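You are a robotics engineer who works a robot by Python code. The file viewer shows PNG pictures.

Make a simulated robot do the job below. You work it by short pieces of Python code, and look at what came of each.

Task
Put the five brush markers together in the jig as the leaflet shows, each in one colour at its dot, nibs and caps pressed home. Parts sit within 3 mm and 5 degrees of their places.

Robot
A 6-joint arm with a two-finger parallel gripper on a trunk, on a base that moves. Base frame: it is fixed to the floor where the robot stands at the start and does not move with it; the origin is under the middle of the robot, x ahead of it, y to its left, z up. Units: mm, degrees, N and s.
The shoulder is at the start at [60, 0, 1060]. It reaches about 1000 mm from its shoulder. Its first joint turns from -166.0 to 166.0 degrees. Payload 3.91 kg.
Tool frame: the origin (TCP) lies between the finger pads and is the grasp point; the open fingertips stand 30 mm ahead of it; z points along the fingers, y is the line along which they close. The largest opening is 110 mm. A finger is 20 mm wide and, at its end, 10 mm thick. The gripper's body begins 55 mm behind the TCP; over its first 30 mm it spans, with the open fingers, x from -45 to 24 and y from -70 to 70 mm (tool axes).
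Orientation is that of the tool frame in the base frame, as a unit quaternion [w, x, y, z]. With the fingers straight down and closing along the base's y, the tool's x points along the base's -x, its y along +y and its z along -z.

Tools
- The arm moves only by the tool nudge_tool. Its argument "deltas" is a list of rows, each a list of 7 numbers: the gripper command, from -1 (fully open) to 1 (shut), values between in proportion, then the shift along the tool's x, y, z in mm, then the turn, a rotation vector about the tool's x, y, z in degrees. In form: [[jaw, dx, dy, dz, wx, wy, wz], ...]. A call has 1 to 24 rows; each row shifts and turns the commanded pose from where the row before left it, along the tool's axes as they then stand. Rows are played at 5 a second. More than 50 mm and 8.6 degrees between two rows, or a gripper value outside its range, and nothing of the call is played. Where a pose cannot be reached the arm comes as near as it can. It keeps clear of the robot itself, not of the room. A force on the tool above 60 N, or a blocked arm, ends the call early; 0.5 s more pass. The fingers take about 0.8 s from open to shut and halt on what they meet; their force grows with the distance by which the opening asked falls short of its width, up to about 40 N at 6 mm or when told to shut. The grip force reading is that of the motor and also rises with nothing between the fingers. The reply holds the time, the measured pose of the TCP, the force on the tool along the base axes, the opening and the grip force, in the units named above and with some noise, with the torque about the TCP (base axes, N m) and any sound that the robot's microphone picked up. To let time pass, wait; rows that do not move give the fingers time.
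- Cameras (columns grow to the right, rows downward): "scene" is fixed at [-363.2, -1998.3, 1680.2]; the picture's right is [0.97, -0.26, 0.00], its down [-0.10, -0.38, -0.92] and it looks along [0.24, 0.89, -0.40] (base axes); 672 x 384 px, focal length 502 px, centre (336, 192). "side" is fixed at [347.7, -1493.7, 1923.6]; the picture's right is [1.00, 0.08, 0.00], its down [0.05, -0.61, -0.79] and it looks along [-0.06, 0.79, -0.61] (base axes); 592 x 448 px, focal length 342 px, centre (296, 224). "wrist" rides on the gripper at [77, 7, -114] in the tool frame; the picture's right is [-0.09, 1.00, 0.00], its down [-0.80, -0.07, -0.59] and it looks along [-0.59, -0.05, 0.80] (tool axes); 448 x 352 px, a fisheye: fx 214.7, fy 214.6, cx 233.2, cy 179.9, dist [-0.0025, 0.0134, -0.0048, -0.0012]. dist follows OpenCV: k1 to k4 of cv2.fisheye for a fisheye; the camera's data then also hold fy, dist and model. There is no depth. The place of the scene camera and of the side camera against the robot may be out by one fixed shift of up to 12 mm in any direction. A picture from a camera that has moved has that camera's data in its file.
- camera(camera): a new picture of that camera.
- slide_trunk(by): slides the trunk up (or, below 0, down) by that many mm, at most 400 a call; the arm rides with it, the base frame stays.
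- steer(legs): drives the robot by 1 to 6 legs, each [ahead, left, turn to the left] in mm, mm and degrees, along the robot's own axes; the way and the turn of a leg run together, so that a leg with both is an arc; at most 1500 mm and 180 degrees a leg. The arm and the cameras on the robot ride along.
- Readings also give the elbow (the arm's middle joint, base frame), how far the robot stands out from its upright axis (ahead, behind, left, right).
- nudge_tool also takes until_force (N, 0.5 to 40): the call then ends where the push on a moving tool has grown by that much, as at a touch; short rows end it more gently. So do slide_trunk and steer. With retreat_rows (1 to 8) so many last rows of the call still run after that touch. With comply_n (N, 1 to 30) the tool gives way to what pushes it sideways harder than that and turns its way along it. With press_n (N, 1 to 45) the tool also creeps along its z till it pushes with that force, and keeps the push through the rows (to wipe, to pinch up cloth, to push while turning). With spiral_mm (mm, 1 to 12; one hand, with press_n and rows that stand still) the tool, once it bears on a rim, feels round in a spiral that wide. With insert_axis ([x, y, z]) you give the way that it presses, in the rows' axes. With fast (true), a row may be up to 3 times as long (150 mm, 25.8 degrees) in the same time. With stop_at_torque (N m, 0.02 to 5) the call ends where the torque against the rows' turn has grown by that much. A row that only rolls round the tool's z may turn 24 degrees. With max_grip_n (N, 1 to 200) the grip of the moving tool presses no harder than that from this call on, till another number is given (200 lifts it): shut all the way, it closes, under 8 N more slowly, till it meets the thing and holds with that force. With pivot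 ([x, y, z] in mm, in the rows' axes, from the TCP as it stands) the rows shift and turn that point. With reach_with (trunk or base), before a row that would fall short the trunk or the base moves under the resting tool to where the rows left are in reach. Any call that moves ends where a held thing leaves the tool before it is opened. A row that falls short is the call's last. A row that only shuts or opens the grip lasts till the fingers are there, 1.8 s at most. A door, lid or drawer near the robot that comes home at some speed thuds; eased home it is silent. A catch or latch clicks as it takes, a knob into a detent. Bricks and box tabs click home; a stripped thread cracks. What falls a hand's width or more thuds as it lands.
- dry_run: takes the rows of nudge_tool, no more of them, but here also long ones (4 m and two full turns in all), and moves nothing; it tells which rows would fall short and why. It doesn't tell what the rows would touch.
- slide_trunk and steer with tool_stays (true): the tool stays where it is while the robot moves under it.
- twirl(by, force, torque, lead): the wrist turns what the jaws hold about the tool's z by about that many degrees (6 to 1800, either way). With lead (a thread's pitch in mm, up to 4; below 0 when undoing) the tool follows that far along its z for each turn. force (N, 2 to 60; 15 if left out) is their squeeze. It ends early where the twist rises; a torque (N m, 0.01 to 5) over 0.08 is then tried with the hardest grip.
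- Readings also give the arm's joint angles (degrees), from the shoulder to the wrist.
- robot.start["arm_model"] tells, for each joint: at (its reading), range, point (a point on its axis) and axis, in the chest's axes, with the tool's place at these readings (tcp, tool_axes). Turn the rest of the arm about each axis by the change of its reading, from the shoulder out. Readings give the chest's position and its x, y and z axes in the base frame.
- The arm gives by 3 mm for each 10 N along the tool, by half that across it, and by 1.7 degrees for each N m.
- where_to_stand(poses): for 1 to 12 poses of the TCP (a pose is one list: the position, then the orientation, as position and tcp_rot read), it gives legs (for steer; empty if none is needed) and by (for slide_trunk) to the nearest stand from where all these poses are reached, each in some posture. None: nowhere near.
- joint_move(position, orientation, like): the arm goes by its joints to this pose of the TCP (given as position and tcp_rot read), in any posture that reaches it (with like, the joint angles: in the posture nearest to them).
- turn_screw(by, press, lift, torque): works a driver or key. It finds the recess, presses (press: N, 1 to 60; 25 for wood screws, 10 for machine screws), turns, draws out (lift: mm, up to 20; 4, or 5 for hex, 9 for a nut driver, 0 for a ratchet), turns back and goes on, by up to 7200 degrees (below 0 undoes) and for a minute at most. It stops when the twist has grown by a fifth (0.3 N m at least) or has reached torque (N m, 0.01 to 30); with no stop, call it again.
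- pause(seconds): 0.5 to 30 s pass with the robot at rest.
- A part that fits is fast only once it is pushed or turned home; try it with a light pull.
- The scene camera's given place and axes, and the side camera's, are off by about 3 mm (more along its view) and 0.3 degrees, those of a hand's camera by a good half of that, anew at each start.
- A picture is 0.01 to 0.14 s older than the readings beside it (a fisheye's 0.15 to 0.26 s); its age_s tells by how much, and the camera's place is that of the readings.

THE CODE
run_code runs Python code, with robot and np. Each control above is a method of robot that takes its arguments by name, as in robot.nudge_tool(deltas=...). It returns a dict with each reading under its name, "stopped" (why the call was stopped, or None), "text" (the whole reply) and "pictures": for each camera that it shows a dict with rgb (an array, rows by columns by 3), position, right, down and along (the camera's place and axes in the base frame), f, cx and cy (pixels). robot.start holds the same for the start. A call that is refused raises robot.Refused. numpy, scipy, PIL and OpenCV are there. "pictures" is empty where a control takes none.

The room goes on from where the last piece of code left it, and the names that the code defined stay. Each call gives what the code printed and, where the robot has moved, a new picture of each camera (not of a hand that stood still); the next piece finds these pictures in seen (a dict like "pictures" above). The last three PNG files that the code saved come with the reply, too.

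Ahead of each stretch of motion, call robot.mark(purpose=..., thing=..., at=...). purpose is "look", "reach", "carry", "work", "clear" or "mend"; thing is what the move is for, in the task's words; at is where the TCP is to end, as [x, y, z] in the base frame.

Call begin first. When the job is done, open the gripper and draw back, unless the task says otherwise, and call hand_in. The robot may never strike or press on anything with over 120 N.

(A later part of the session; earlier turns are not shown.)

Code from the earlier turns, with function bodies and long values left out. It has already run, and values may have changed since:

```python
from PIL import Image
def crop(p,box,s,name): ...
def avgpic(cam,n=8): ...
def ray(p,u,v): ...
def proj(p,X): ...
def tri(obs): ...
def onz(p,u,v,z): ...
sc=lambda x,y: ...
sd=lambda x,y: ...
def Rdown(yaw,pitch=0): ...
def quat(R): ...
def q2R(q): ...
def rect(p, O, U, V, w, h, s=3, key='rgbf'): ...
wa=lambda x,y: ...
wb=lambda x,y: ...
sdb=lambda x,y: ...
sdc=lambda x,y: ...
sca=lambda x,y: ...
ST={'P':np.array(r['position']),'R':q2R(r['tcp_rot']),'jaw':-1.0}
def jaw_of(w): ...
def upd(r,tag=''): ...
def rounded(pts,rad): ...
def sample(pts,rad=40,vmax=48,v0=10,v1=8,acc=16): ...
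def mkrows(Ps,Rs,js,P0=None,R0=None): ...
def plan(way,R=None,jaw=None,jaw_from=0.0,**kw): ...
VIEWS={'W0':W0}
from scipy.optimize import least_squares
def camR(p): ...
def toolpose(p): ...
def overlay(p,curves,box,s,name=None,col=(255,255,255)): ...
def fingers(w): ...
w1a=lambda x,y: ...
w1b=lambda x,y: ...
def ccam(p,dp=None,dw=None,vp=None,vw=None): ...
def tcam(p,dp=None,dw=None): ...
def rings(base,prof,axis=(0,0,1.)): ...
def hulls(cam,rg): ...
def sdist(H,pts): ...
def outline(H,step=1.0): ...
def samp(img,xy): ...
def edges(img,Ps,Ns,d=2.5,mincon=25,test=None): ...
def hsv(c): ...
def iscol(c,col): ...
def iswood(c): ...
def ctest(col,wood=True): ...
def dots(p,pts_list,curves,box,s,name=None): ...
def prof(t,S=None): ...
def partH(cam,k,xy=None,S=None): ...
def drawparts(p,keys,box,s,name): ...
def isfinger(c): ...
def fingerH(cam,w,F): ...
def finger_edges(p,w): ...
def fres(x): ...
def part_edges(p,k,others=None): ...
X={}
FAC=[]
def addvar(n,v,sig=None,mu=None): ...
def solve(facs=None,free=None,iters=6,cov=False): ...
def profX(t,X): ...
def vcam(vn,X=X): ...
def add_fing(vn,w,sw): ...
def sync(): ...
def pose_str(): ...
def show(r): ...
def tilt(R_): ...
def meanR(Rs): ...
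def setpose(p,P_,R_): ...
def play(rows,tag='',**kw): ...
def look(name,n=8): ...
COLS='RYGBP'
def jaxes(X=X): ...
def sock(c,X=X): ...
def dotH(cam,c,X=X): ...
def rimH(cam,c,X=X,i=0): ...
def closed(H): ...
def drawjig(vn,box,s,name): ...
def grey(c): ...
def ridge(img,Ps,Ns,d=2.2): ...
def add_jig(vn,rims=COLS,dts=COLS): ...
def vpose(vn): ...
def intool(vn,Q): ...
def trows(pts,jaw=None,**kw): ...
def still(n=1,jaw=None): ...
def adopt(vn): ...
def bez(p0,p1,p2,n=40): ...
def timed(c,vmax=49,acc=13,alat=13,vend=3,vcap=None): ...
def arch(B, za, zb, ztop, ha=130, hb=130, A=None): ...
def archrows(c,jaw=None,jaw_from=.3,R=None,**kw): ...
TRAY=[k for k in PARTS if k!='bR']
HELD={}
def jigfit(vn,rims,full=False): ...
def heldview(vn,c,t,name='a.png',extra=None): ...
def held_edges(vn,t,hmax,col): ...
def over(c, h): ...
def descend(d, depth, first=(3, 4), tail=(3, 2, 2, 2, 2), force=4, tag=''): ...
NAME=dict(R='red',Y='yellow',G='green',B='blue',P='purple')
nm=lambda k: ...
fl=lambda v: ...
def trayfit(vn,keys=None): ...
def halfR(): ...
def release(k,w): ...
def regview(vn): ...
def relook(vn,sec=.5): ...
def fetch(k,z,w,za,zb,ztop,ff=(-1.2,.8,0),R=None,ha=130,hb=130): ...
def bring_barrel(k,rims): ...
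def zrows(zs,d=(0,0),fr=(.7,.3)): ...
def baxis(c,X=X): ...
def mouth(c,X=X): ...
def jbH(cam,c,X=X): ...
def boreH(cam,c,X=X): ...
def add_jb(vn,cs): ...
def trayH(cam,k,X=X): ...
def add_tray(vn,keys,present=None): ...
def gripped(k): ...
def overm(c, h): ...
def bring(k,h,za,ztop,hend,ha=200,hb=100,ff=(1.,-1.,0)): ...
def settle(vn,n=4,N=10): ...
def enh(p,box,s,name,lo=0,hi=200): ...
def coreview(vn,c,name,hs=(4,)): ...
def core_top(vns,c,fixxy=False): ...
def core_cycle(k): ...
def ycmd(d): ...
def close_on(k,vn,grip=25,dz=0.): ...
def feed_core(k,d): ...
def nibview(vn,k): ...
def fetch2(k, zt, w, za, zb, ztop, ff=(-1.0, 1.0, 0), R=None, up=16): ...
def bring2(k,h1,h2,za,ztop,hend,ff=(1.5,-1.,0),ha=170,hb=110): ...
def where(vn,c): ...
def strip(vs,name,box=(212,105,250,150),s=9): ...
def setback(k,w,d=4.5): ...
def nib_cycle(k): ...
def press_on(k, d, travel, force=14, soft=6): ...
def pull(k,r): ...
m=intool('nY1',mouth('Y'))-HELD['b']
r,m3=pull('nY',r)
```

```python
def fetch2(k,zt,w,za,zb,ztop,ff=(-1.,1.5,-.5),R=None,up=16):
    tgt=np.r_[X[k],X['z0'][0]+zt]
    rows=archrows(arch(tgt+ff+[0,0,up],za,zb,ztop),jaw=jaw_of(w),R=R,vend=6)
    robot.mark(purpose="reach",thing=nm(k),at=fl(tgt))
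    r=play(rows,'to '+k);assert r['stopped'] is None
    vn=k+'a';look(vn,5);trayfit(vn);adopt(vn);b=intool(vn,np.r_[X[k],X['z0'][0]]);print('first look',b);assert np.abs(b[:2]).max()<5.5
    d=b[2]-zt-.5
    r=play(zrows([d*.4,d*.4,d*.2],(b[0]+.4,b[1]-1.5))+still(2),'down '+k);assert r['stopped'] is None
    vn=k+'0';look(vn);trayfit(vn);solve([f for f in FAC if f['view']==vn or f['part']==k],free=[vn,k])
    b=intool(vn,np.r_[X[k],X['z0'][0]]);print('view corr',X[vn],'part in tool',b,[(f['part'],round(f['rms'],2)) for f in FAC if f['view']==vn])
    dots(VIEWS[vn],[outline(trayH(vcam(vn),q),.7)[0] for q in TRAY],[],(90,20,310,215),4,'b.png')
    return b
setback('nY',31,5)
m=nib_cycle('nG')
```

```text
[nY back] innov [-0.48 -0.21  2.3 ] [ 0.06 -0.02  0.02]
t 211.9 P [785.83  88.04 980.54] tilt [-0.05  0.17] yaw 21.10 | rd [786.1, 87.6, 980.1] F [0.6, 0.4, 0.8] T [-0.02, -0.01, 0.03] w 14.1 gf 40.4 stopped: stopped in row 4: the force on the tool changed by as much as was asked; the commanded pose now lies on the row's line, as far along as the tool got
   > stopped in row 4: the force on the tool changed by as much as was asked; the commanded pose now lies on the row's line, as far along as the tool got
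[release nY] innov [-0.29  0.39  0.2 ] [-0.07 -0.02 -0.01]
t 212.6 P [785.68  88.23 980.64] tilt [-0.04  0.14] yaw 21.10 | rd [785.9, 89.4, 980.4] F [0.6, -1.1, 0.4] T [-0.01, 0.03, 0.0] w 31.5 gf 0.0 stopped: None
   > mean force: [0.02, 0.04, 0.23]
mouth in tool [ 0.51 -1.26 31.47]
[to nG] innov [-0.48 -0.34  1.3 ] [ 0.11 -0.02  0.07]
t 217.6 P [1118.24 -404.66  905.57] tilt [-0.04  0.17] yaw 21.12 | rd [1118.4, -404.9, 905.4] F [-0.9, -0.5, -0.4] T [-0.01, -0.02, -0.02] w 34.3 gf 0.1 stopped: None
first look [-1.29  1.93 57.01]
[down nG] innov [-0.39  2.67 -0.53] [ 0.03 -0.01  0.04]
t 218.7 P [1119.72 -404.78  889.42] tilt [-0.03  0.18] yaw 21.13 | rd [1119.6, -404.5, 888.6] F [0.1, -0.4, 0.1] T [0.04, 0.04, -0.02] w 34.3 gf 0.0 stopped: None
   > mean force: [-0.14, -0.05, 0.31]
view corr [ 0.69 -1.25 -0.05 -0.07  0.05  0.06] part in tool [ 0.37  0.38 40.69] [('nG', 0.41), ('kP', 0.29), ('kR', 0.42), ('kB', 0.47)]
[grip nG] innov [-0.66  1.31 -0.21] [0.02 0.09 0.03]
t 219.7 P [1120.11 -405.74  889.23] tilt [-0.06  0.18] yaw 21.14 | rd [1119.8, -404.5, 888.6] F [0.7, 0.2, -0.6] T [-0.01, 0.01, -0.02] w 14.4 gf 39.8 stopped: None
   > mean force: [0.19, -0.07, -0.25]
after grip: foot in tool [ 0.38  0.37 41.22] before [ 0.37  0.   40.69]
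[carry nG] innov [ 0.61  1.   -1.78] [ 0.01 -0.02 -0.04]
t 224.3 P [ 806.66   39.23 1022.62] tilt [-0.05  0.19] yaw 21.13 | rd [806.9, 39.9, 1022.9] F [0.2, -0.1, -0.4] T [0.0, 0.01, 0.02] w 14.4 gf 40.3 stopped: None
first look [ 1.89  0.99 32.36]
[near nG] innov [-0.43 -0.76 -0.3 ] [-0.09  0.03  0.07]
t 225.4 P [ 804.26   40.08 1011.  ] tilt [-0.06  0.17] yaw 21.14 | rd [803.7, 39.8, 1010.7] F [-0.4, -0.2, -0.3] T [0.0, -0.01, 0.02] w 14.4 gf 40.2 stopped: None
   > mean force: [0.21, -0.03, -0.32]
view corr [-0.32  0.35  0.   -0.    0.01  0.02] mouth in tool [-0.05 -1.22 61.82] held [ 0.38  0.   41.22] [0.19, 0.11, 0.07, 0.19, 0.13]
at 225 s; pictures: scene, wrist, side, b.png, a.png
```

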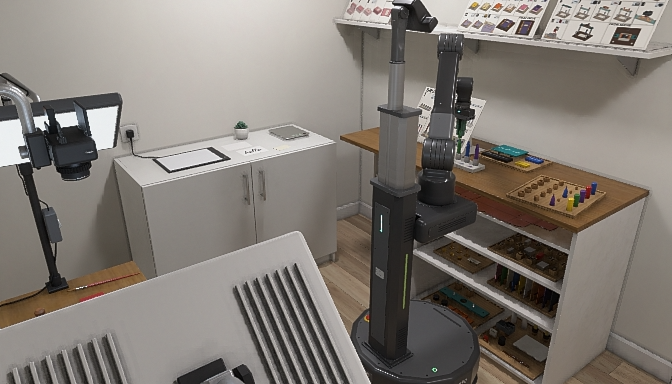

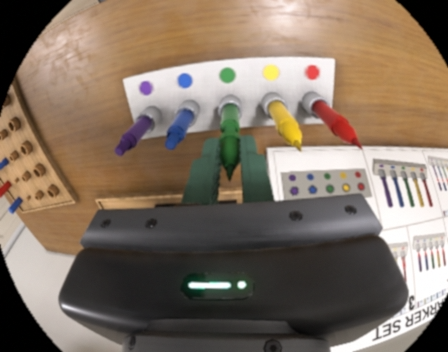

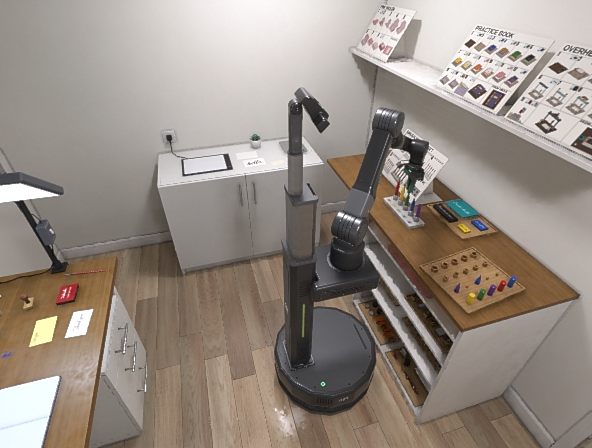

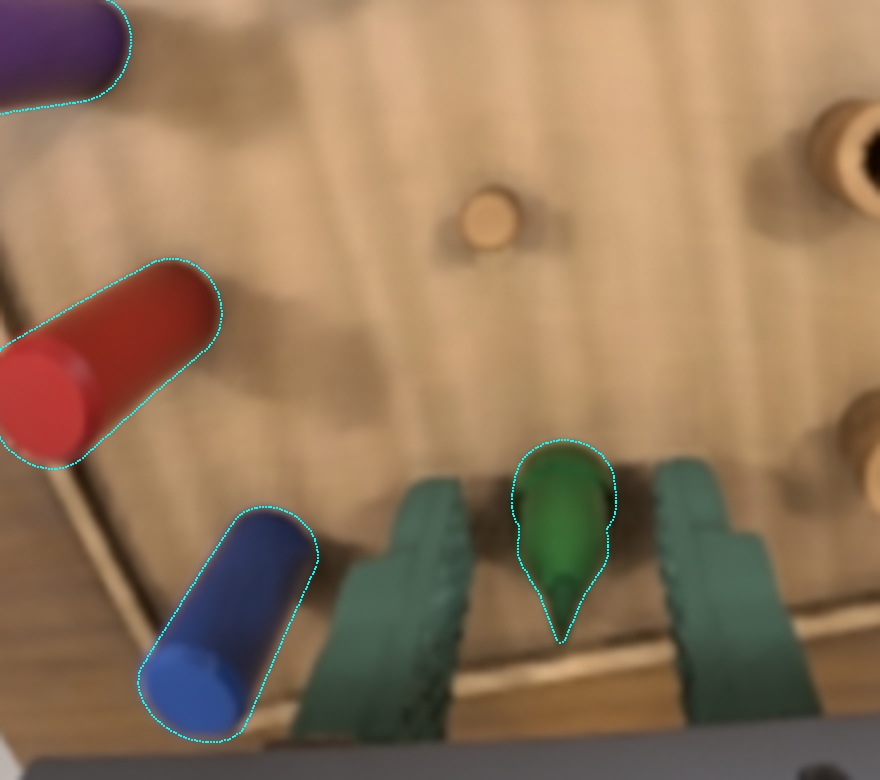

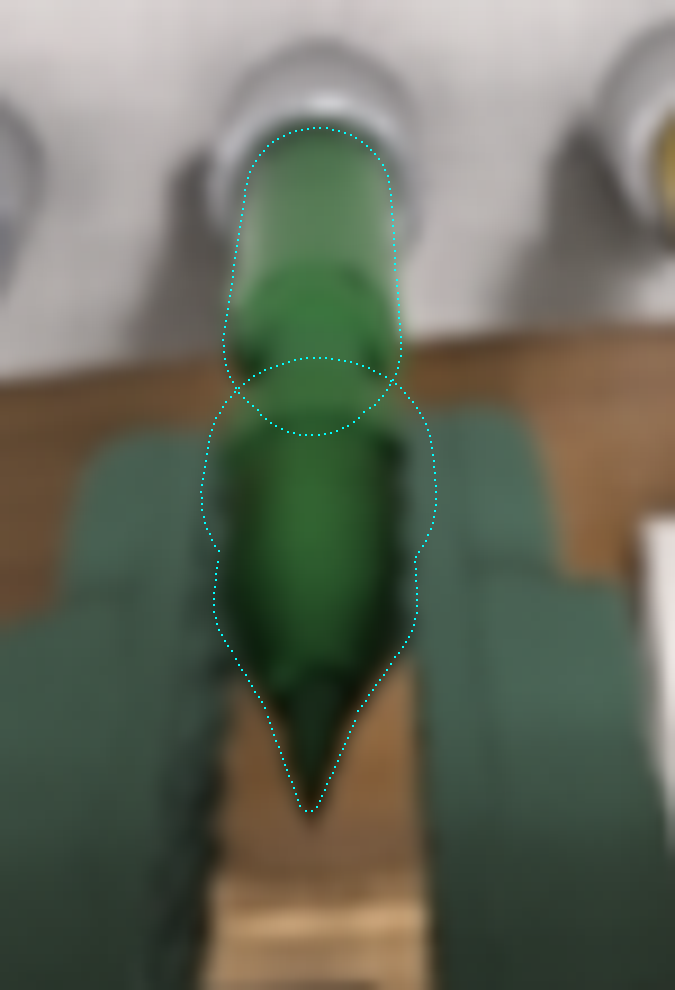

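```python
m=intool('nG1',mouth('G'))-HELD['b']
r,m2=press_on('nG',(-.2,-1.2),m[2]+8.7)
assert 'snap' in r['text']
r,m3=pull('nG',r)
```

```text
[nG press] innov [-0.1   0.18  3.69] [ 0.07 -0.39  0.05]
t 228.9 P [804.47  39.57 980.36] tilt [0.03 0.18] yaw 21.15 | rd [805.1, 39.6, 980.7] F [1.3, 0.0, 11.6] T [-0.05, -0.08, 0.02] w 14.4 gf 40.0 stopped: None
   > heard: snap
mouth in tool [ 0.78 -0.38 31.24] foot below mouth 9.99
[nG pull] innov [-1.11 -0.43 -4.3 ] [-0.05 -0.24 -0.01]
t 230.0 P [804.52  39.9  984.12] tilt [0.08 0.17] yaw 21.15 | rd [803.3, 40.0, 983.7] F [2.1, -0.3, -2.3] T [0.02, -0.14, 0.02] w 14.4 gf 40.3 stopped: None
   > mean force: [1.61, 0.41, -0.96]
mouth in tool [ 0.2   0.07 34.55] foot below mouth 6.68
at 230 s; pictures: scene, wrist, side, c.png
```

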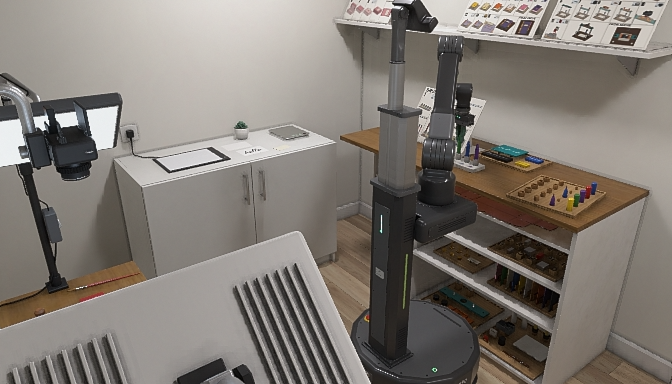

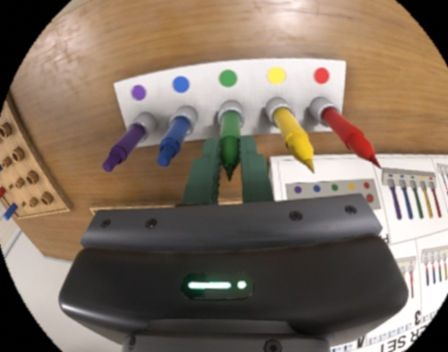

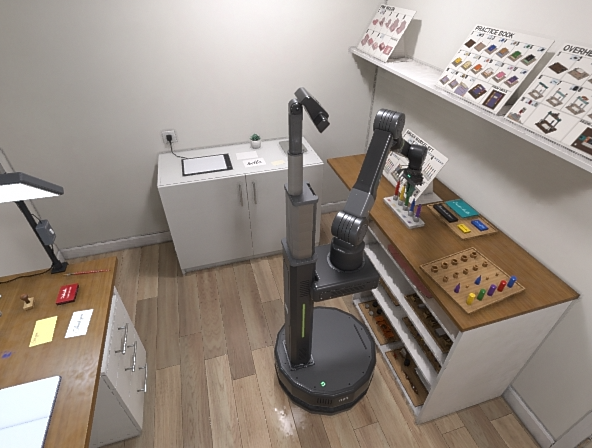

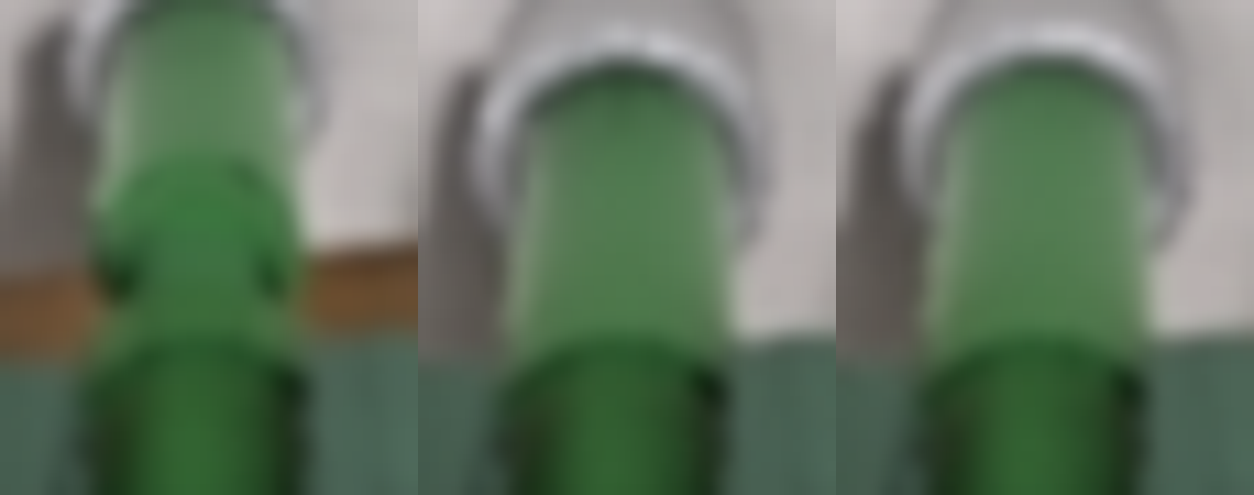

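```python
def bring2(k,h1,h2,za,ztop,hend,ff=(1.5,-1.,1.),ha=170,hb=110):
    c=k[1];tgt=overm(c,h1)
    rows=archrows(arch(tgt+ff,ST['P'][2]+za,tgt[2]+2,ztop,ha=ha,hb=hb),vend=5)
    robot.mark(purpose="carry",thing=nm(k)+" onto the "+NAME[c]+" marker",at=fl(overm(c,hend)))
    r=play(rows,'carry '+k);assert r['stopped'] is None and r['gripper_width']>10
    vn=k+'b';look(vn,5);jigfit(vn,'');adopt(vn);m=intool(vn,mouth(c))-HELD['b'];print('first look',m);assert np.abs(m[:2]).max()<6
    d=m[2]-h2-.7
    r=play(zrows([d*.4,d*.4,d*.2],(m[0],m[1]+.3))+still(2),'near '+k);assert r['stopped'] is None
    vn=k+'1';look(vn,12);jigfit(vn,'');adopt(vn)
    m=intool(vn,mouth(c));print('view corr',X[vn],'mouth in tool',m,'held',HELD['b'],[round(f['rms'],2) for f in FAC if f['view']==vn])
    return m
setback('nG',31,5)
m=nib_cycle('nB')
```

```text
[nG back] innov [-0.81  0.76  2.8 ] [-0.   -0.49  0.01]
t 231.3 P [803.7   40.24 980.51] tilt [0.37 0.17] yaw 21.16 | rd [803.0, 39.6, 980.2] F [2.3, 0.4, 0.2] T [0.04, -0.21, 0.0] w 14.4 gf 40.0 stopped: stopped in row 4: the force on the tool changed by as much as was asked; the commanded pose now lies on the row's line, as far along as the tool got
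   > stopped in row 4: the force on the tool changed by as much as was asked; the commanded pose now lies on the row's line, as far along as the tool got
[release nG] innov [-1.38 -1.09  0.33] [-0.04  0.29  0.04]
t 232.2 P [803.    39.7  980.67] tilt [0.26 0.15] yaw 21.17 | rd [802.5, 39.7, 980.2] F [-0.7, -0.4, -0.3] T [0.03, 0.04, -0.03] w 31.3 gf 0.0 stopped: None
   > mean force: [1.16, 0.04, 0.39]
mouth in tool [-0.96 -1.66 31.61]
[to nB] innov [ 0.25 -1.56  1.53] [-0.17  0.2  -0.01]
t 237.1 P [1020.42 -458.88  905.7 ] tilt [0.2 0.1] yaw 21.17 | rd [1020.3, -459.8, 906.4] F [-0.4, -0.2, 0.0] T [-0.02, 0.0, 0.01] w 34.0 gf 0.1 stopped: None
first look [-1.14  2.93 57.7 ]
[down nB] innov [-0.31  3.49  0.09] [-0.14  0.21 -0.04]
t 238.2 P [1021.23 -457.27  889.64] tilt [0.14 0.06] yaw 21.16 | rd [1021.5, -457.2, 889.3] F [0.1, -0.2, 0.6] T [0.0, 0.0, 0.01] w 34.0 gf 0.1 stopped: None
   > mean force: [0.33, 0.16, 0.12]
view corr [ 0.53 -1.41 -0.43 -0.06  0.08  0.09] part in tool [ 0.51 -0.36 40.49] [('nP', 0.35), ('nB', 0.49), ('kY', 0.31), ('kG', 0.46), ('kP', 0.51)]
[grip nB] innov [-0.49  1.26  0.72] [-0.04  0.2  -0.03]
t 239.4 P [1021.45 -458.34  889.29] tilt [0.09 0.05] yaw 21.15 | rd [1021.6, -457.4, 889.4] F [-0.5, 0.2, -0.1] T [-0.01, 0.0, 0.02] w 14.6 gf 39.8 stopped: None
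   > mean force: [-0.11, 0.04, 0.15]
after grip: foot in tool [ 0.57 -0.31 40.74] before [ 0.51  0.   40.49]
[carry nB] innov [-0.27  2.22 -0.64] [-0.12  0.08 -0.01]
t 243.6 P [ 824.92   -7.03 1024.48] tilt [0.07 0.02] yaw 21.15 | rd [825.3, -6.5, 1024.2] F [-0.3, -0.1, -0.4] T [0.01, 0.02, -0.01] w 14.6 gf 39.7 stopped: None
first look [ 2.56 -1.92 34.07]
[near nB] innov [ 0.71 -1.34  0.12] [-0.1   0.13 -0.03]
t 244.7 P [ 823.72   -8.43 1010.65] tilt [ 0.04 -0.  ] yaw 21.14 | rd [825.0, -9.1, 1010.3] F [0.0, -0.4, 0.1] T [0.03, 0.0, 0.0] w 14.6 gf 39.9 stopped: None
   > mean force: [0.11, -0.11, 0.27]
view corr [ 0.07 -0.48 -1.28 -0.09 -0.01  0.02] mouth in tool [ 0.41  0.95 60.19] held [ 0.57  0.   40.74] [0.18, 0.1, 0.06, 0.1, 0.07]
at 245 s; pictures: scene, wrist, side, b.png, a.png
```

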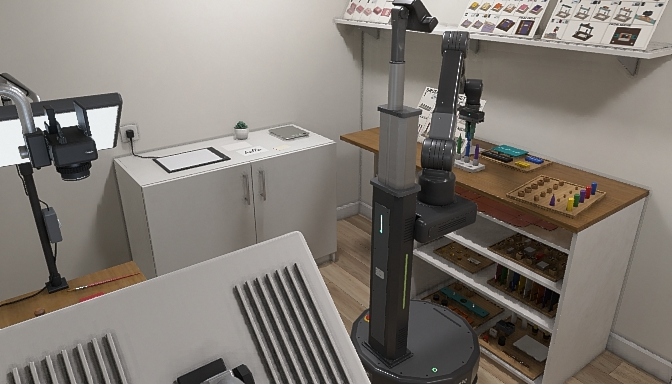

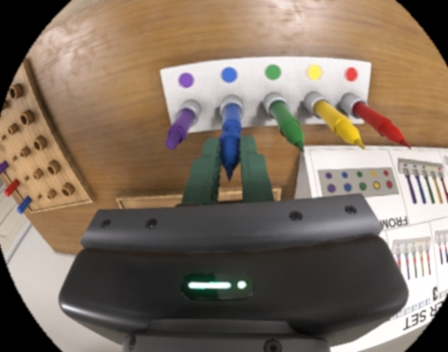

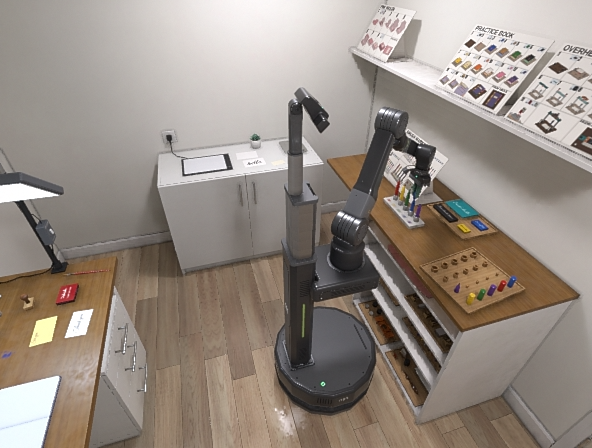

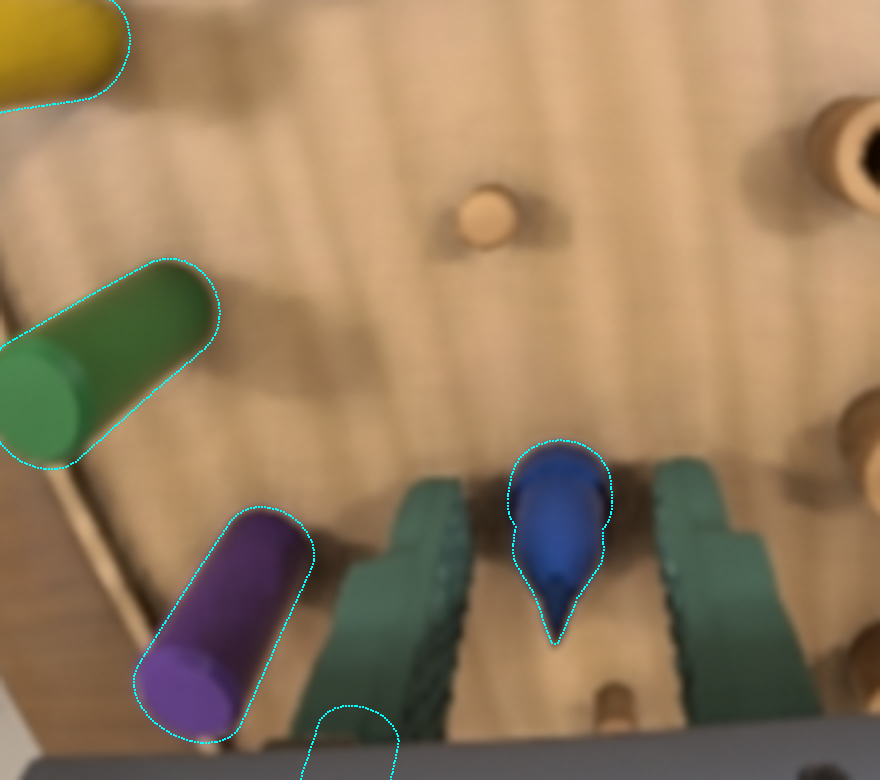

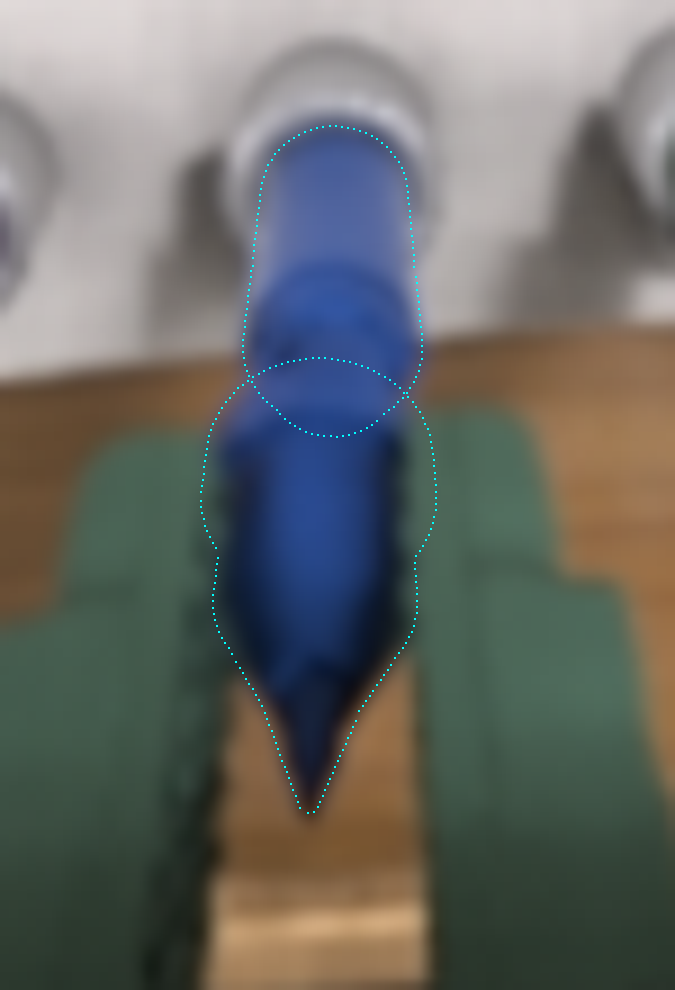

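```python
m=intool('nB1',mouth('B'))-HELD['b']
r,m2=press_on('nB',(0.,.9),m[2]+8.7)
assert 'snap' in r['text']
r,m3=pull('nB',r)
```

```text
[nB press] innov [-0.64 -0.68  4.86] [ 0.15 -0.36 -0.03]
t 248.2 P [823.29  -8.44 981.04] tilt [0.12 0.03] yaw 21.14 | rd [822.9, -9.5, 980.1] F [0.9, 0.9, 8.7] T [0.05, -0.08, 0.05] w 14.6 gf 40.1 stopped: None
   > heard: snap
mouth in tool [ 0.55  0.57 31.15] foot below mouth 9.59
[nB pull] innov [-0.92 -0.27 -3.32] [ 0.03 -0.33 -0.05]
t 249.3 P [823.46  -8.86 984.13] tilt [0.2  0.04] yaw 21.13 | rd [822.7, -9.7, 983.8] F [1.1, 0.5, -1.2] T [0.08, -0.19, 0.01] w 14.6 gf 38.9 stopped: None
   > mean force: [1.81, 0.58, -0.9]
mouth in tool [-0.06  0.68 34.04] foot below mouth 6.7
at 249 s; pictures: scene, wrist, side, c.png
```

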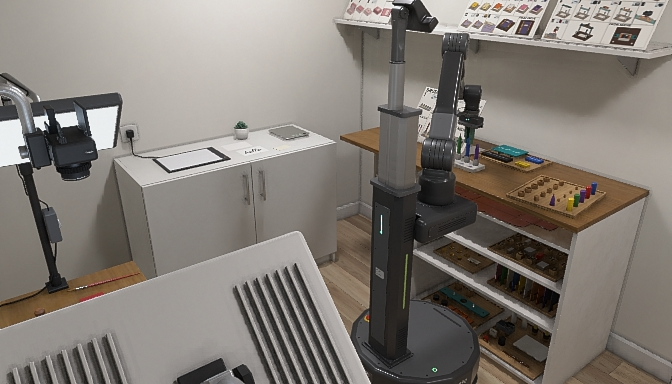

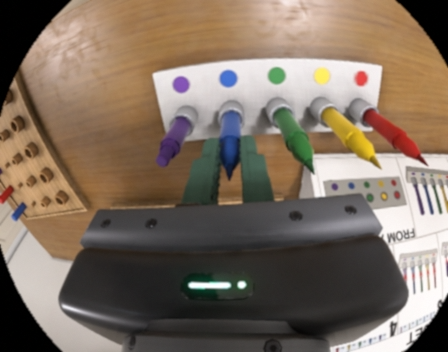

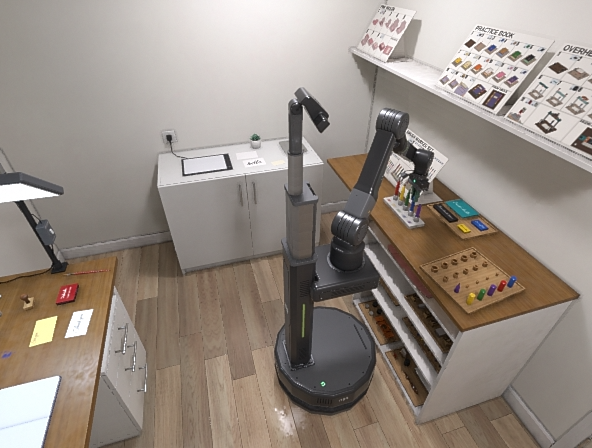

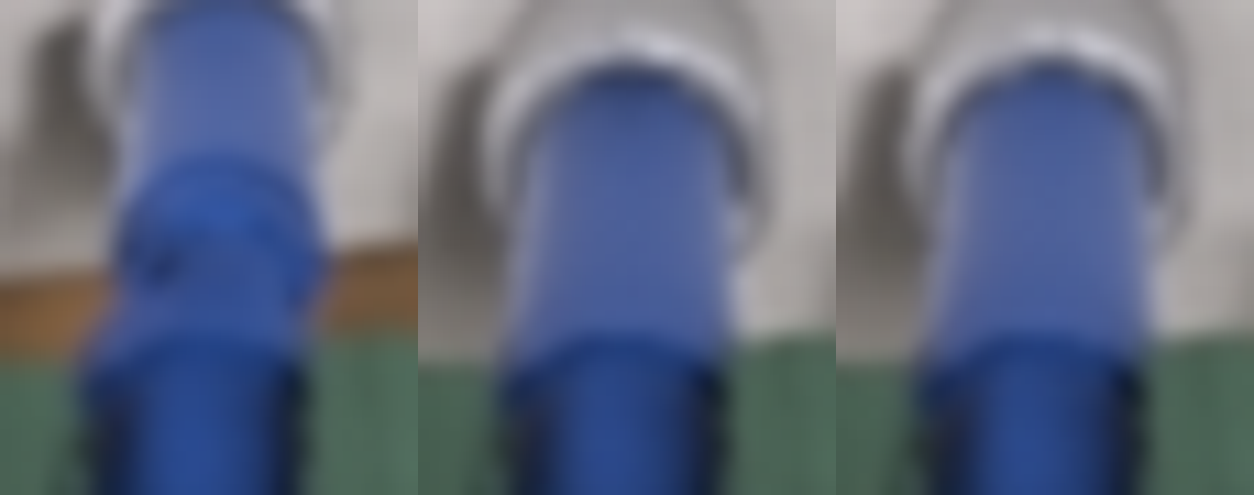

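```python
setback('nB',31,4.5)
m=nib_cycle('nP')
```

```text
[nB back] innov [-0.8   0.64  2.77] [ 0.03 -0.17 -0.02]
t 250.7 P [822.44  -8.42 980.46] tilt [0.3  0.06] yaw 21.12 | rd [822.9, -8.4, 980.2] F [1.5, 0.2, 0.1] T [0.05, -0.13, 0.03] w 14.6 gf 39.9 stopped: stopped in row 4: the force on the tool changed by as much as was asked; the commanded pose now lies on the row's line, as far along as the tool got
   > stopped in row 4: the force on the tool changed by as much as was asked; the commanded pose now lies on the row's line, as far along as the tool got
[release nB] innov [-0.03 -0.45  0.11] [0.02 0.47 0.04]
t 251.3 P [822.42  -8.65 980.52] tilt [0.11 0.07] yaw 21.13 | rd [822.8, -8.6, 980.2] F [-0.2, -0.1, 0.0] T [-0.04, -0.03, -0.03] w 31.6 gf 0.1 stopped: None
   > mean force: [0.82, -0.02, -0.31]
mouth in tool [-0.73  1.19 31.61]
[to nP] innov [0.93 0.79 1.67] [-0.18  0.03 -0.  ]
t 256.1 P [ 921.93 -509.7   906.27] tilt [0.1  0.01] yaw 21.13 | rd [922.7, -509.6, 905.8] F [-0.1, 0.5, 0.6] T [0.01, 0.0, 0.0] w 34.3 gf 0.0 stopped: None
first look [-0.02  1.96 57.03]
[down nP] innov [-2.65  3.9  -0.1 ] [-0.05  0.06 -0.01]
t 257.2 P [ 919.75 -509.29  889.57] tilt [ 0.09 -0.  ] yaw 21.13 | rd [920.2, -509.2, 889.4] F [0.9, -0.1, 0.3] T [0.03, 0.02, 0.0] w 34.3 gf 0.1 stopped: None
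   > mean force: [0.45, 0.38, -0.48]
view corr [ 1.63 -1.78 -0.1  -0.05  0.    0.03] part in tool [-0.54 -0.47 40.85] [('nP', 0.63), ('kY', 0.55)]
[grip nP] innov [-1.45  1.69  0.21] [ 0.02  0.14 -0.01]
t 258.2 P [ 919.92 -509.45  889.51] tilt [0.05 0.  ] yaw 21.13 | rd [920.4, -509.4, 889.6] F [-0.4, -0.6, 0.1] T [0.01, 0.01, 0.01] w 14.5 gf 39.8 stopped: None
   > mean force: [-0.05, -0.13, -0.13]
after grip: foot in tool [-0.99 -0.81 41.44] before [-0.54  0.   40.85]
[carry nP] innov [-1.28  0.99  1.18] [-0.08  0.   -0.11]
t 262.4 P [ 841.56  -58.21 1026.39] tilt [ 0.05 -0.01] yaw 21.10 | rd [841.1, -57.9, 1026.2] F [0.0, -0.4, -0.5] T [0.03, 0.01, -0.03] w 14.5 gf 40.1 stopped: None
first look [-0.17 -2.3  34.49]
[near nP] innov [ 0.94 -2.75  0.7 ] [-0.06  0.02  0.02]
t 263.5 P [ 841.16  -60.32 1011.55] tilt [ 0.04 -0.03] yaw 21.11 | rd [842.0, -60.3, 1011.9] F [0.5, 0.6, 0.8] T [-0.01, 0.0, 0.01] w 14.5 gf 40.0 stopped: None
   > mean force: [-0.31, -0.05, -0.24]
view corr [ 0.26  0.56 -0.38 -0.01 -0.02  0.01] mouth in tool [-1.14  2.02 62.01] held [-0.99  0.   41.44] [0.17, 0.08, 0.28, 0.11, 0.06]
at 264 s; pictures: scene, wrist, side, b.png, a.png
```

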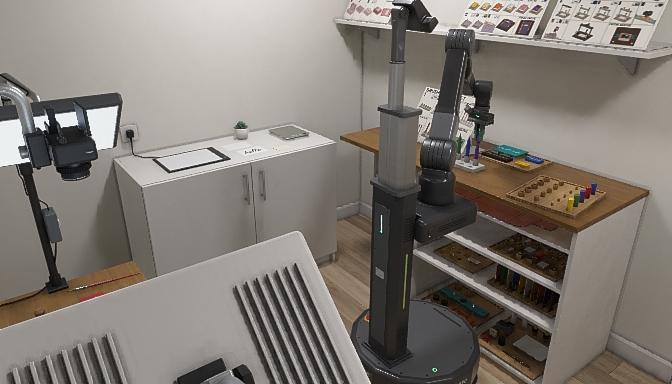

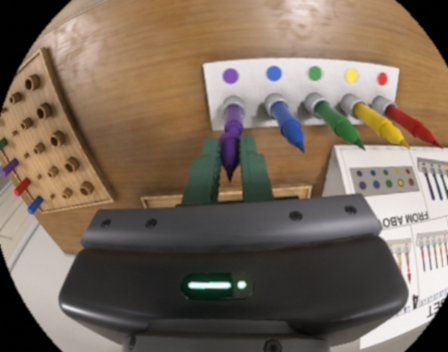

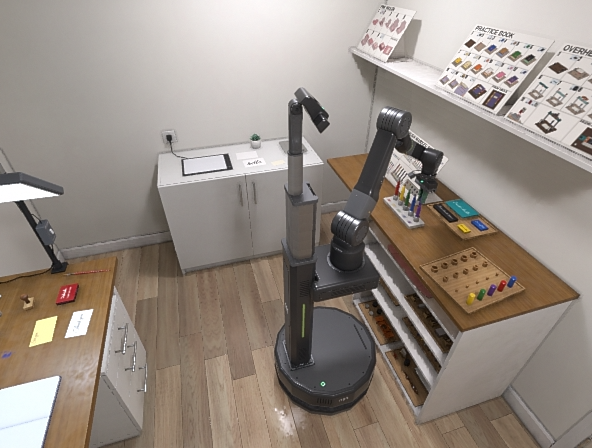

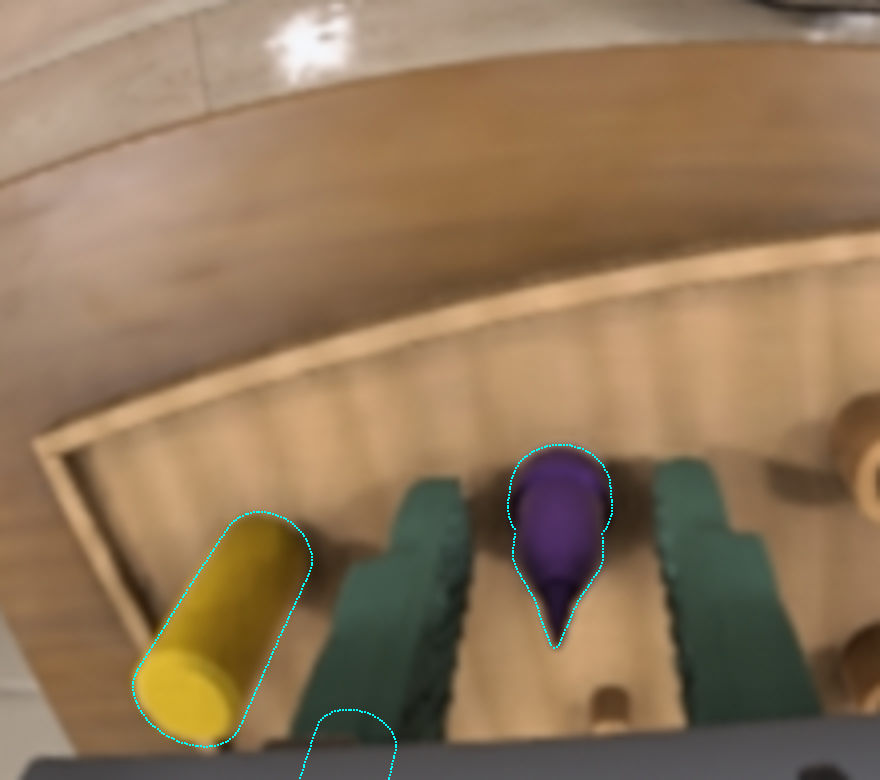

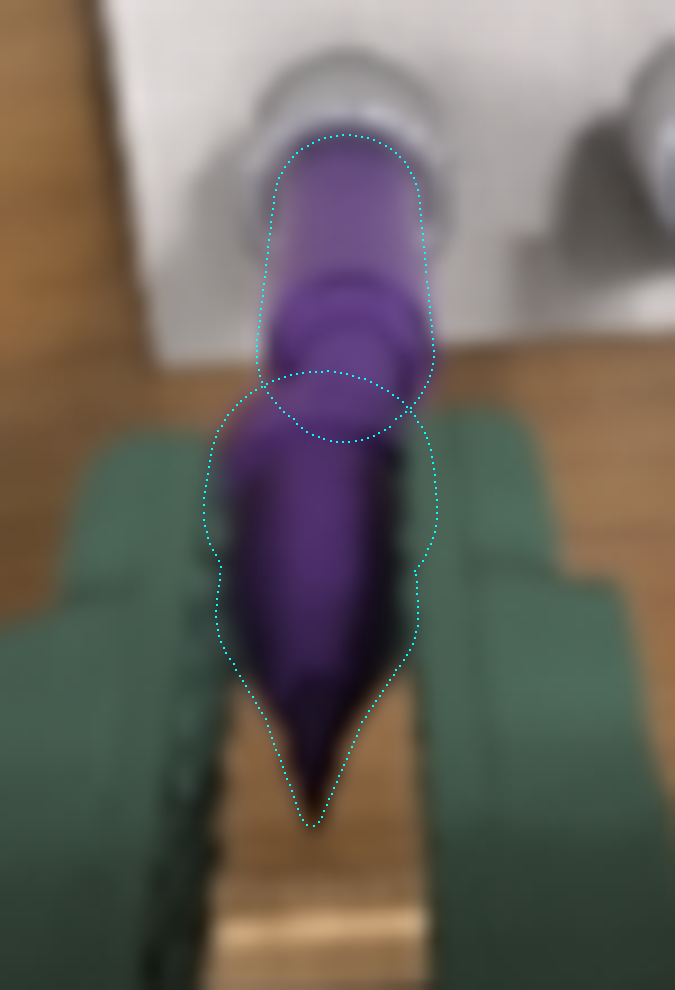

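```python
m=intool('nP1',mouth('P'))-HELD['b']
r,m2=press_on('nP',(-.4,2.3),m[2]+9)
assert 'snap' in r['text']
r,m3=pull('nP',r)
```

```text
[nP press] innov [1.59 1.03 4.38] [0.04 0.11 0.07]
t 267.0 P [842.61 -57.14 980.97] tilt [ 0.02 -0.02] yaw 21.12 | rd [842.9, -57.0, 979.7] F [-2.3, -1.2, 11.8] T [-0.02, 0.1, -0.01] w 14.5 gf 40.4 stopped: None
   > heard: snap
mouth in tool [ 0.49 -0.18 32.02] foot below mouth 9.42
[nP pull] innov [ 0.34 -0.35 -4.82] [ 0.04  0.12 -0.04]
t 268.1 P [842.37 -57.27 984.44] tilt [-0.01 -0.01] yaw 21.11 | rd [843.2, -58.2, 984.3] F [0.2, 0.3, -0.5] T [0.05, 0.04, 0.02] w 14.5 gf 39.8 stopped: None
   > mean force: [-0.45, 0.0, 0.16]
mouth in tool [ 0.46  0.45 34.84] foot below mouth 6.6
at 268 s; pictures: scene, wrist, side, c.png
```

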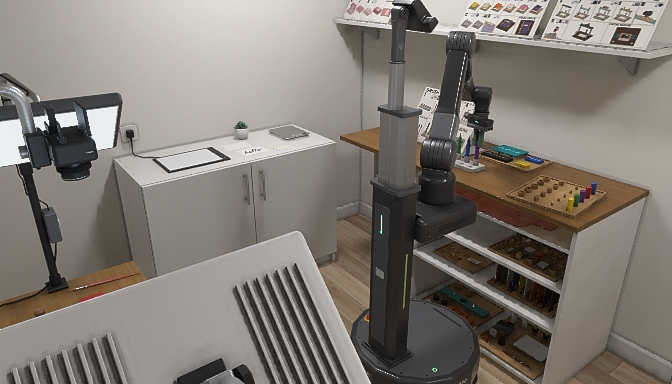

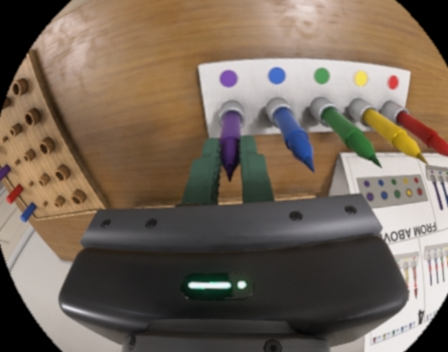

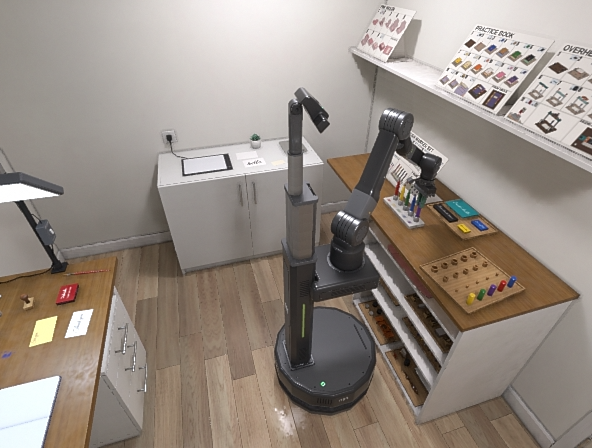

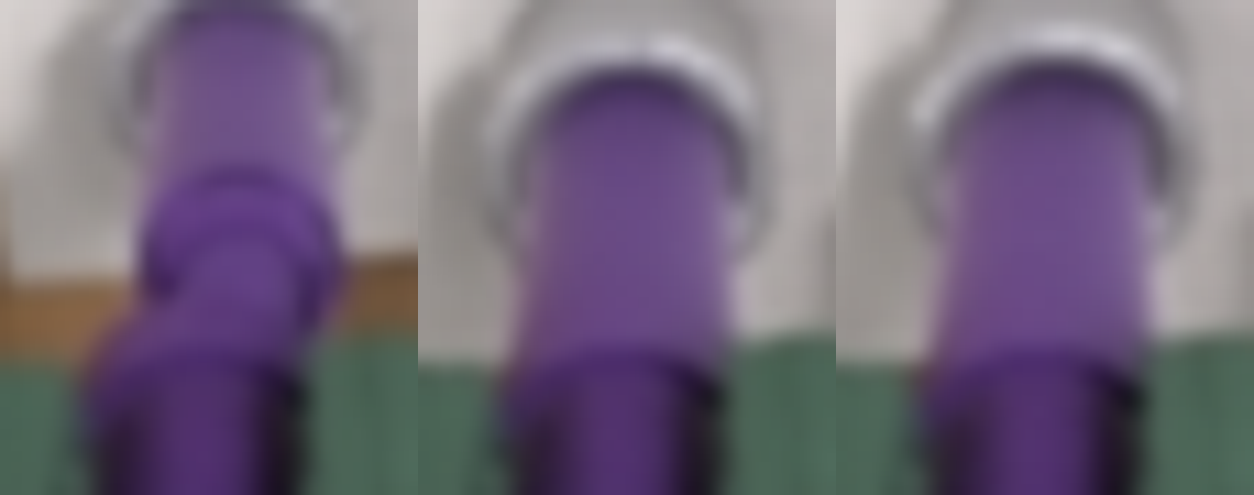

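```python
setback('nP',31,4.2)
NIBP=[(0,9.05),(7.5,9.05),(7.5,7.6),(25.2,7.6),(35,4.3),(36,3.1),(51.5,.5)]
def markH(cam,c,x,top):
    pr=[(32,9.05),(60,9.05)]+[(x[2]+h,rr) for h,rr in top]
    return hulls(cam,rings(sock(c),pr,[x[0],x[1],86.]))
def fit_marker(vns,c,top,x0,free_z=True,hmin=70):
    x=np.array(x0,float)
    for it in range(3):
        es=[]
        for vn in vns:
            cam=vcam(vn);Ps,Ns=outline(markH(cam,c,x,top),.8)
            k=sdist(hulls(cam,rings(sock(c),[(0,14),(45,12)])),Ps)>2
            es.append((cam,edges(VIEWS[vn]['rgbf'],Ps[k],Ns[k],2.2,25,lambda ci,co:(iswood(co)|grey(co))&(hsv(ci)[:,1]>.25))))
        s=least_squares(lambda y:np.concatenate([sdist(markH(cam,c,y,top),e)+.2 for cam,e in es if len(e)]+[y[:2]*.5,[(y[2]-x0[2])*(.1 if free_z else 30)]]),x,loss='soft_l1',f_scale=.3);x=s.x
    return x,[len(e) for _,e in es],round(float(np.std(s.fun)),2)
NV=dict(R=['nY1','nYe','nG1','nGe','nB1'],Y=['nG1','nGe','nB1','nBe','nP1'],G=['nB1','nBe','nP1','nPe'],B=['nP1','nPe'],P=['nPe'])
MK={}
for c,vs in NV.items():
    res=fit_marker(vs,c,NIBP,[.3,.3,78.],c not in 'P');MK[c]=res[0];print(c,res,X['m'+c])
cam=vcam('nPe')
dots(VIEWS['nPe'],[outline(markH(cam,c,MK[c],NIBP),.7)[0] for c in COLS],[],(200,80,448,200),5,'a.png')
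```

```text
[nP back] innov [0.62 0.43 3.15] [-0.05  0.11 -0.04]
t 269.6 P [843.08 -57.31 981.94] tilt [-0.07 -0.04] yaw 21.09 | rd [843.4, -56.8, 980.8] F [-0.9, 0.3, 0.7] T [0.02, 0.1, -0.04] w 14.5 gf 40.1 stopped: stopped in row 4: the force on the tool changed by as much as was asked; the commanded pose now lies on the row's line, as far along as the tool got
   > stopped in row 4: the force on the tool changed by as much as was asked; the commanded pose now lies on the row's line, as far along as the tool got
[release nP] innov [ 0.17 -0.61 -0.85] [-0.15  0.16 -0.05]
t 270.1 P [843.17 -57.61 981.52] tilt [-0.14 -0.1 ] yaw 21.07 | rd [843.2, -58.0, 980.6] F [0.6, 0.4, 1.0] T [0.01, 0.02, 0.0] w 31.4 gf 0.0 stopped: None
   > mean force: [-0.19, -0.17, -0.06]
mouth in tool [ 0.85  0.29 32.3 ]
R (array([ 0.41,  0.28, 78.75]), [84, 120, 109, 141, 123], 0.63) [0.46 0.42]
Y (array([ 0.02,  0.41, 80.24]), [90, 117, 111, 144, 115], 0.63) [0.26 0.14]
G (array([ 0.17,  0.5 , 78.74]), [86, 117, 103, 132], 0.69) [0.37 0.14]
B (array([-1.18, -1.52, 82.42]), [90, 127], 0.47) [0.22 0.66]
P (array([ 1.29,  0.4 , 78.  ]), [59], 0.34) [0. 0.]
at 270 s; pictures: scene, wrist, side, a.png
```

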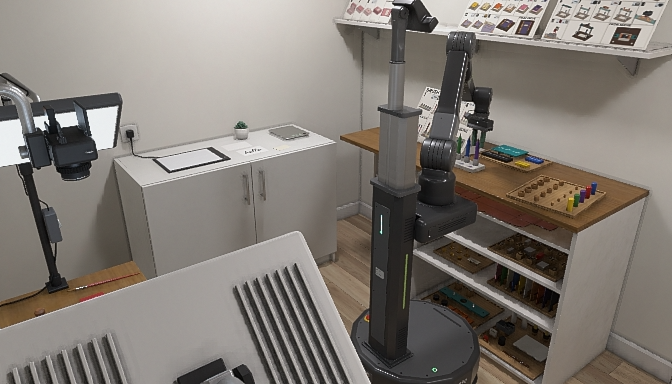

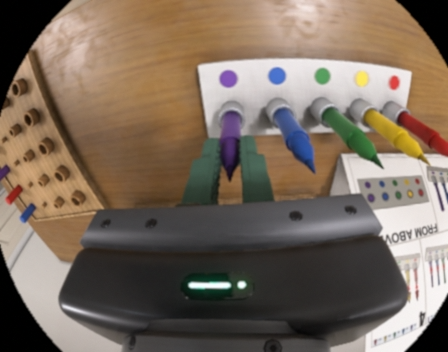

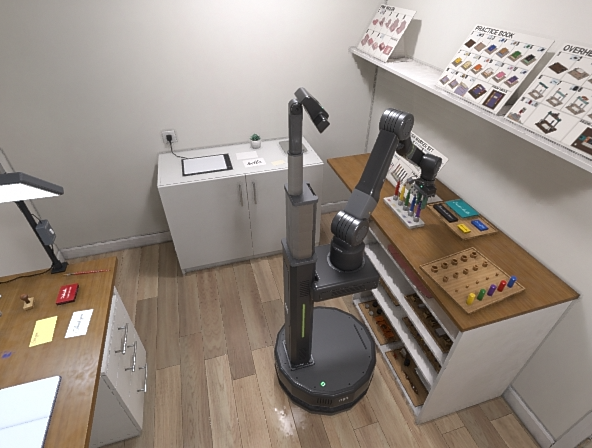

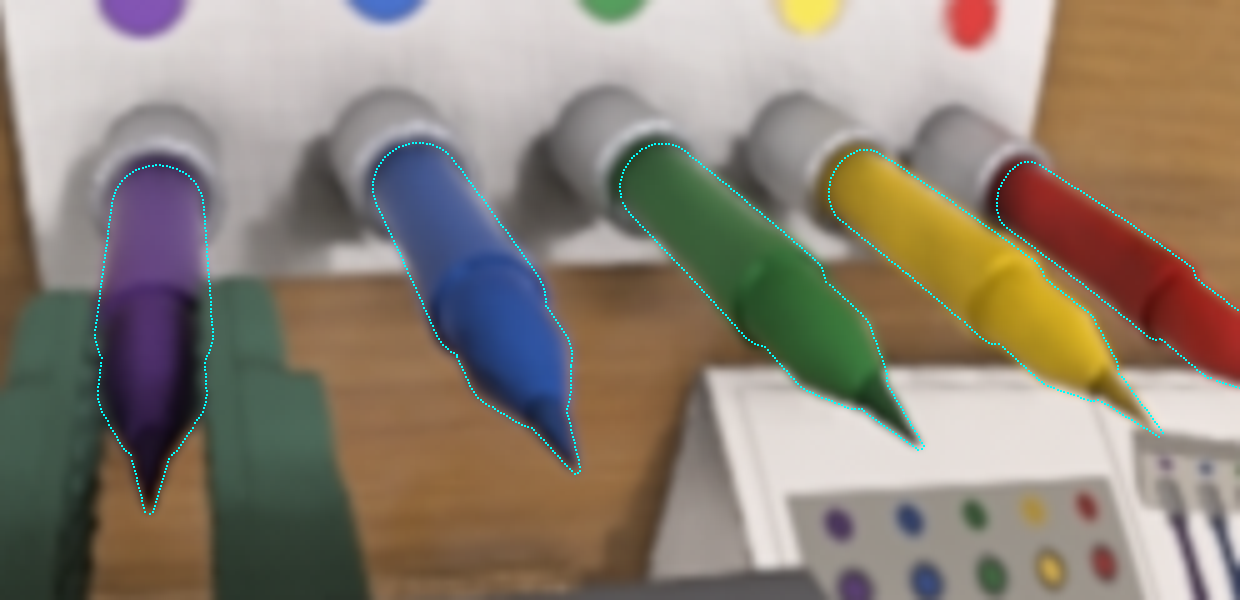

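```python
def cap_cycle(k):
    c=k[1];b=fetch2(k,44,38,1032,938,(1064,1010),ff=(-1.,1.8,-.8));assert np.abs(b[:2]).max()<2.5
    close_on(k,k+'0',grip=200)
    if len(TRAY)>1 and any(f['view']==k+'0' and f['part']!=k for f in FAC): gripped(k)
    else: TRAY.remove(k);look(k+'g')
    print('in hand',held_edges(k+'g','k',8,c))
    m=bring2(k,54,29,24,(1060,1085),0)
    im1=heldview(k+'g',c,'k',None);im2=heldview(k+'1',c,'k',None,extra=[outline(markH(vcam(k+'1'),c,np.r_[X['m'+c],79],NIBP),.7)[0]])
    Image.fromarray(np.hstack([np.array(im1),np.array(im2)])).save('a.png')
    return m
m=cap_cycle('kR')
for c in 'YGBP': print(c,fit_marker(NV[c]+['kR1'],c,NIBP,[.3,.3,79.]))
```

```text
[to kR] innov [-0.91  1.69 -0.9 ] [ 0.26 -0.13  0.17]
t 275.0 P [1099.75 -486.15  907.17] tilt [-0.1  -0.02] yaw 21.12 | rd [1100.0, -486.5, 906.9] F [-0.4, 0.4, -0.2] T [-0.01, 0.0, -0.02] w 38.3 gf 0.1 stopped: None
first look [-0.56 -0.52 59.74]
[down kR] innov [-0.19  2.44  0.09] [ 0.16 -0.05  0.13]
t 276.1 P [1101.57 -488.73  893.13] tilt [-0.08  0.03] yaw 21.16 | rd [1101.5, -488.4, 892.9] F [-0.4, 0.8, 0.2] T [0.04, 0.01, 0.02] w 38.3 gf 0.0 stopped: None
   > mean force: [0.0, 0.01, -0.32]
view corr [ 0.57 -2.    0.86  0.02  0.1   0.13] part in tool [ 0.15  0.91 45.27] [('kP', 0.27), ('kR', 0.54), ('kB', 0.29)]
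[grip kR] innov [-0.34  1.6  -1.51] [0.11 0.05 0.07]
t 277.3 P [1101.67 -488.65  892.36] tilt [-0.09  0.05] yaw 21.18 | rd [1101.9, -488.4, 891.9] F [0.5, -0.3, 1.2] T [0.0, 0.0, 0.02] w 19.9 gf 40.0 stopped: None
   > mean force: [0.05, -0.47, 0.32]
after grip: foot in tool [ 1.18  1.24 44.45] before [ 0.15  0.   45.27]
in hand (array([ 0.73,  0.21, -0.64]), 67, np.float64(0.19172468138080334))
[carry kR] innov [-2.1   2.27 -1.71] [ 0.06 -0.04  0.08]
t 282.6 P [ 767.08  138.32 1046.92] tilt [-0.08  0.07] yaw 21.19 | rd [767.1, 138.5, 1046.5] F [-1.7, 0.4, -0.1] T [-0.02, 0.02, 0.0] w 19.9 gf 39.5 stopped: None
first look [ 0.69 -1.97 53.66]
[near kR] innov [ 0.57 -0.76 -1.11] [ 0.05 -0.03  0.03]
t 283.7 P [ 767.74  136.96 1022.95] tilt [-0.08  0.08] yaw 21.20 | rd [768.1, 136.1, 1021.6] F [-0.9, -0.6, 0.3] T [-0.01, 0.03, -0.02] w 19.9 gf 39.9 stopped: None
   > mean force: [-0.46, 0.03, -0.13]
view corr [ 0.18 -0.25 -0.05  0.   -0.   -0.04] mouth in tool [ 1.28  0.4  73.74] held [ 1.18  0.   44.45] [0.16, 0.09, 0.23, 0.15, 0.1]
Y (array([ 0.05,  0.43, 80.43]), [92, 115, 111, 145, 116, 81], 0.64)
G (array([ 0.13,  0.43, 78.83]), [85, 116, 103, 133, 93], 0.72)
B (array([ 0.23,  0.22, 78.48]), [90, 124, 75], 0.5)
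P (array([ 0.85,  0.27, 78.94]), [57, 108], 0.31)
at 284 s; pictures: scene, wrist, side, b.png, a.png
```

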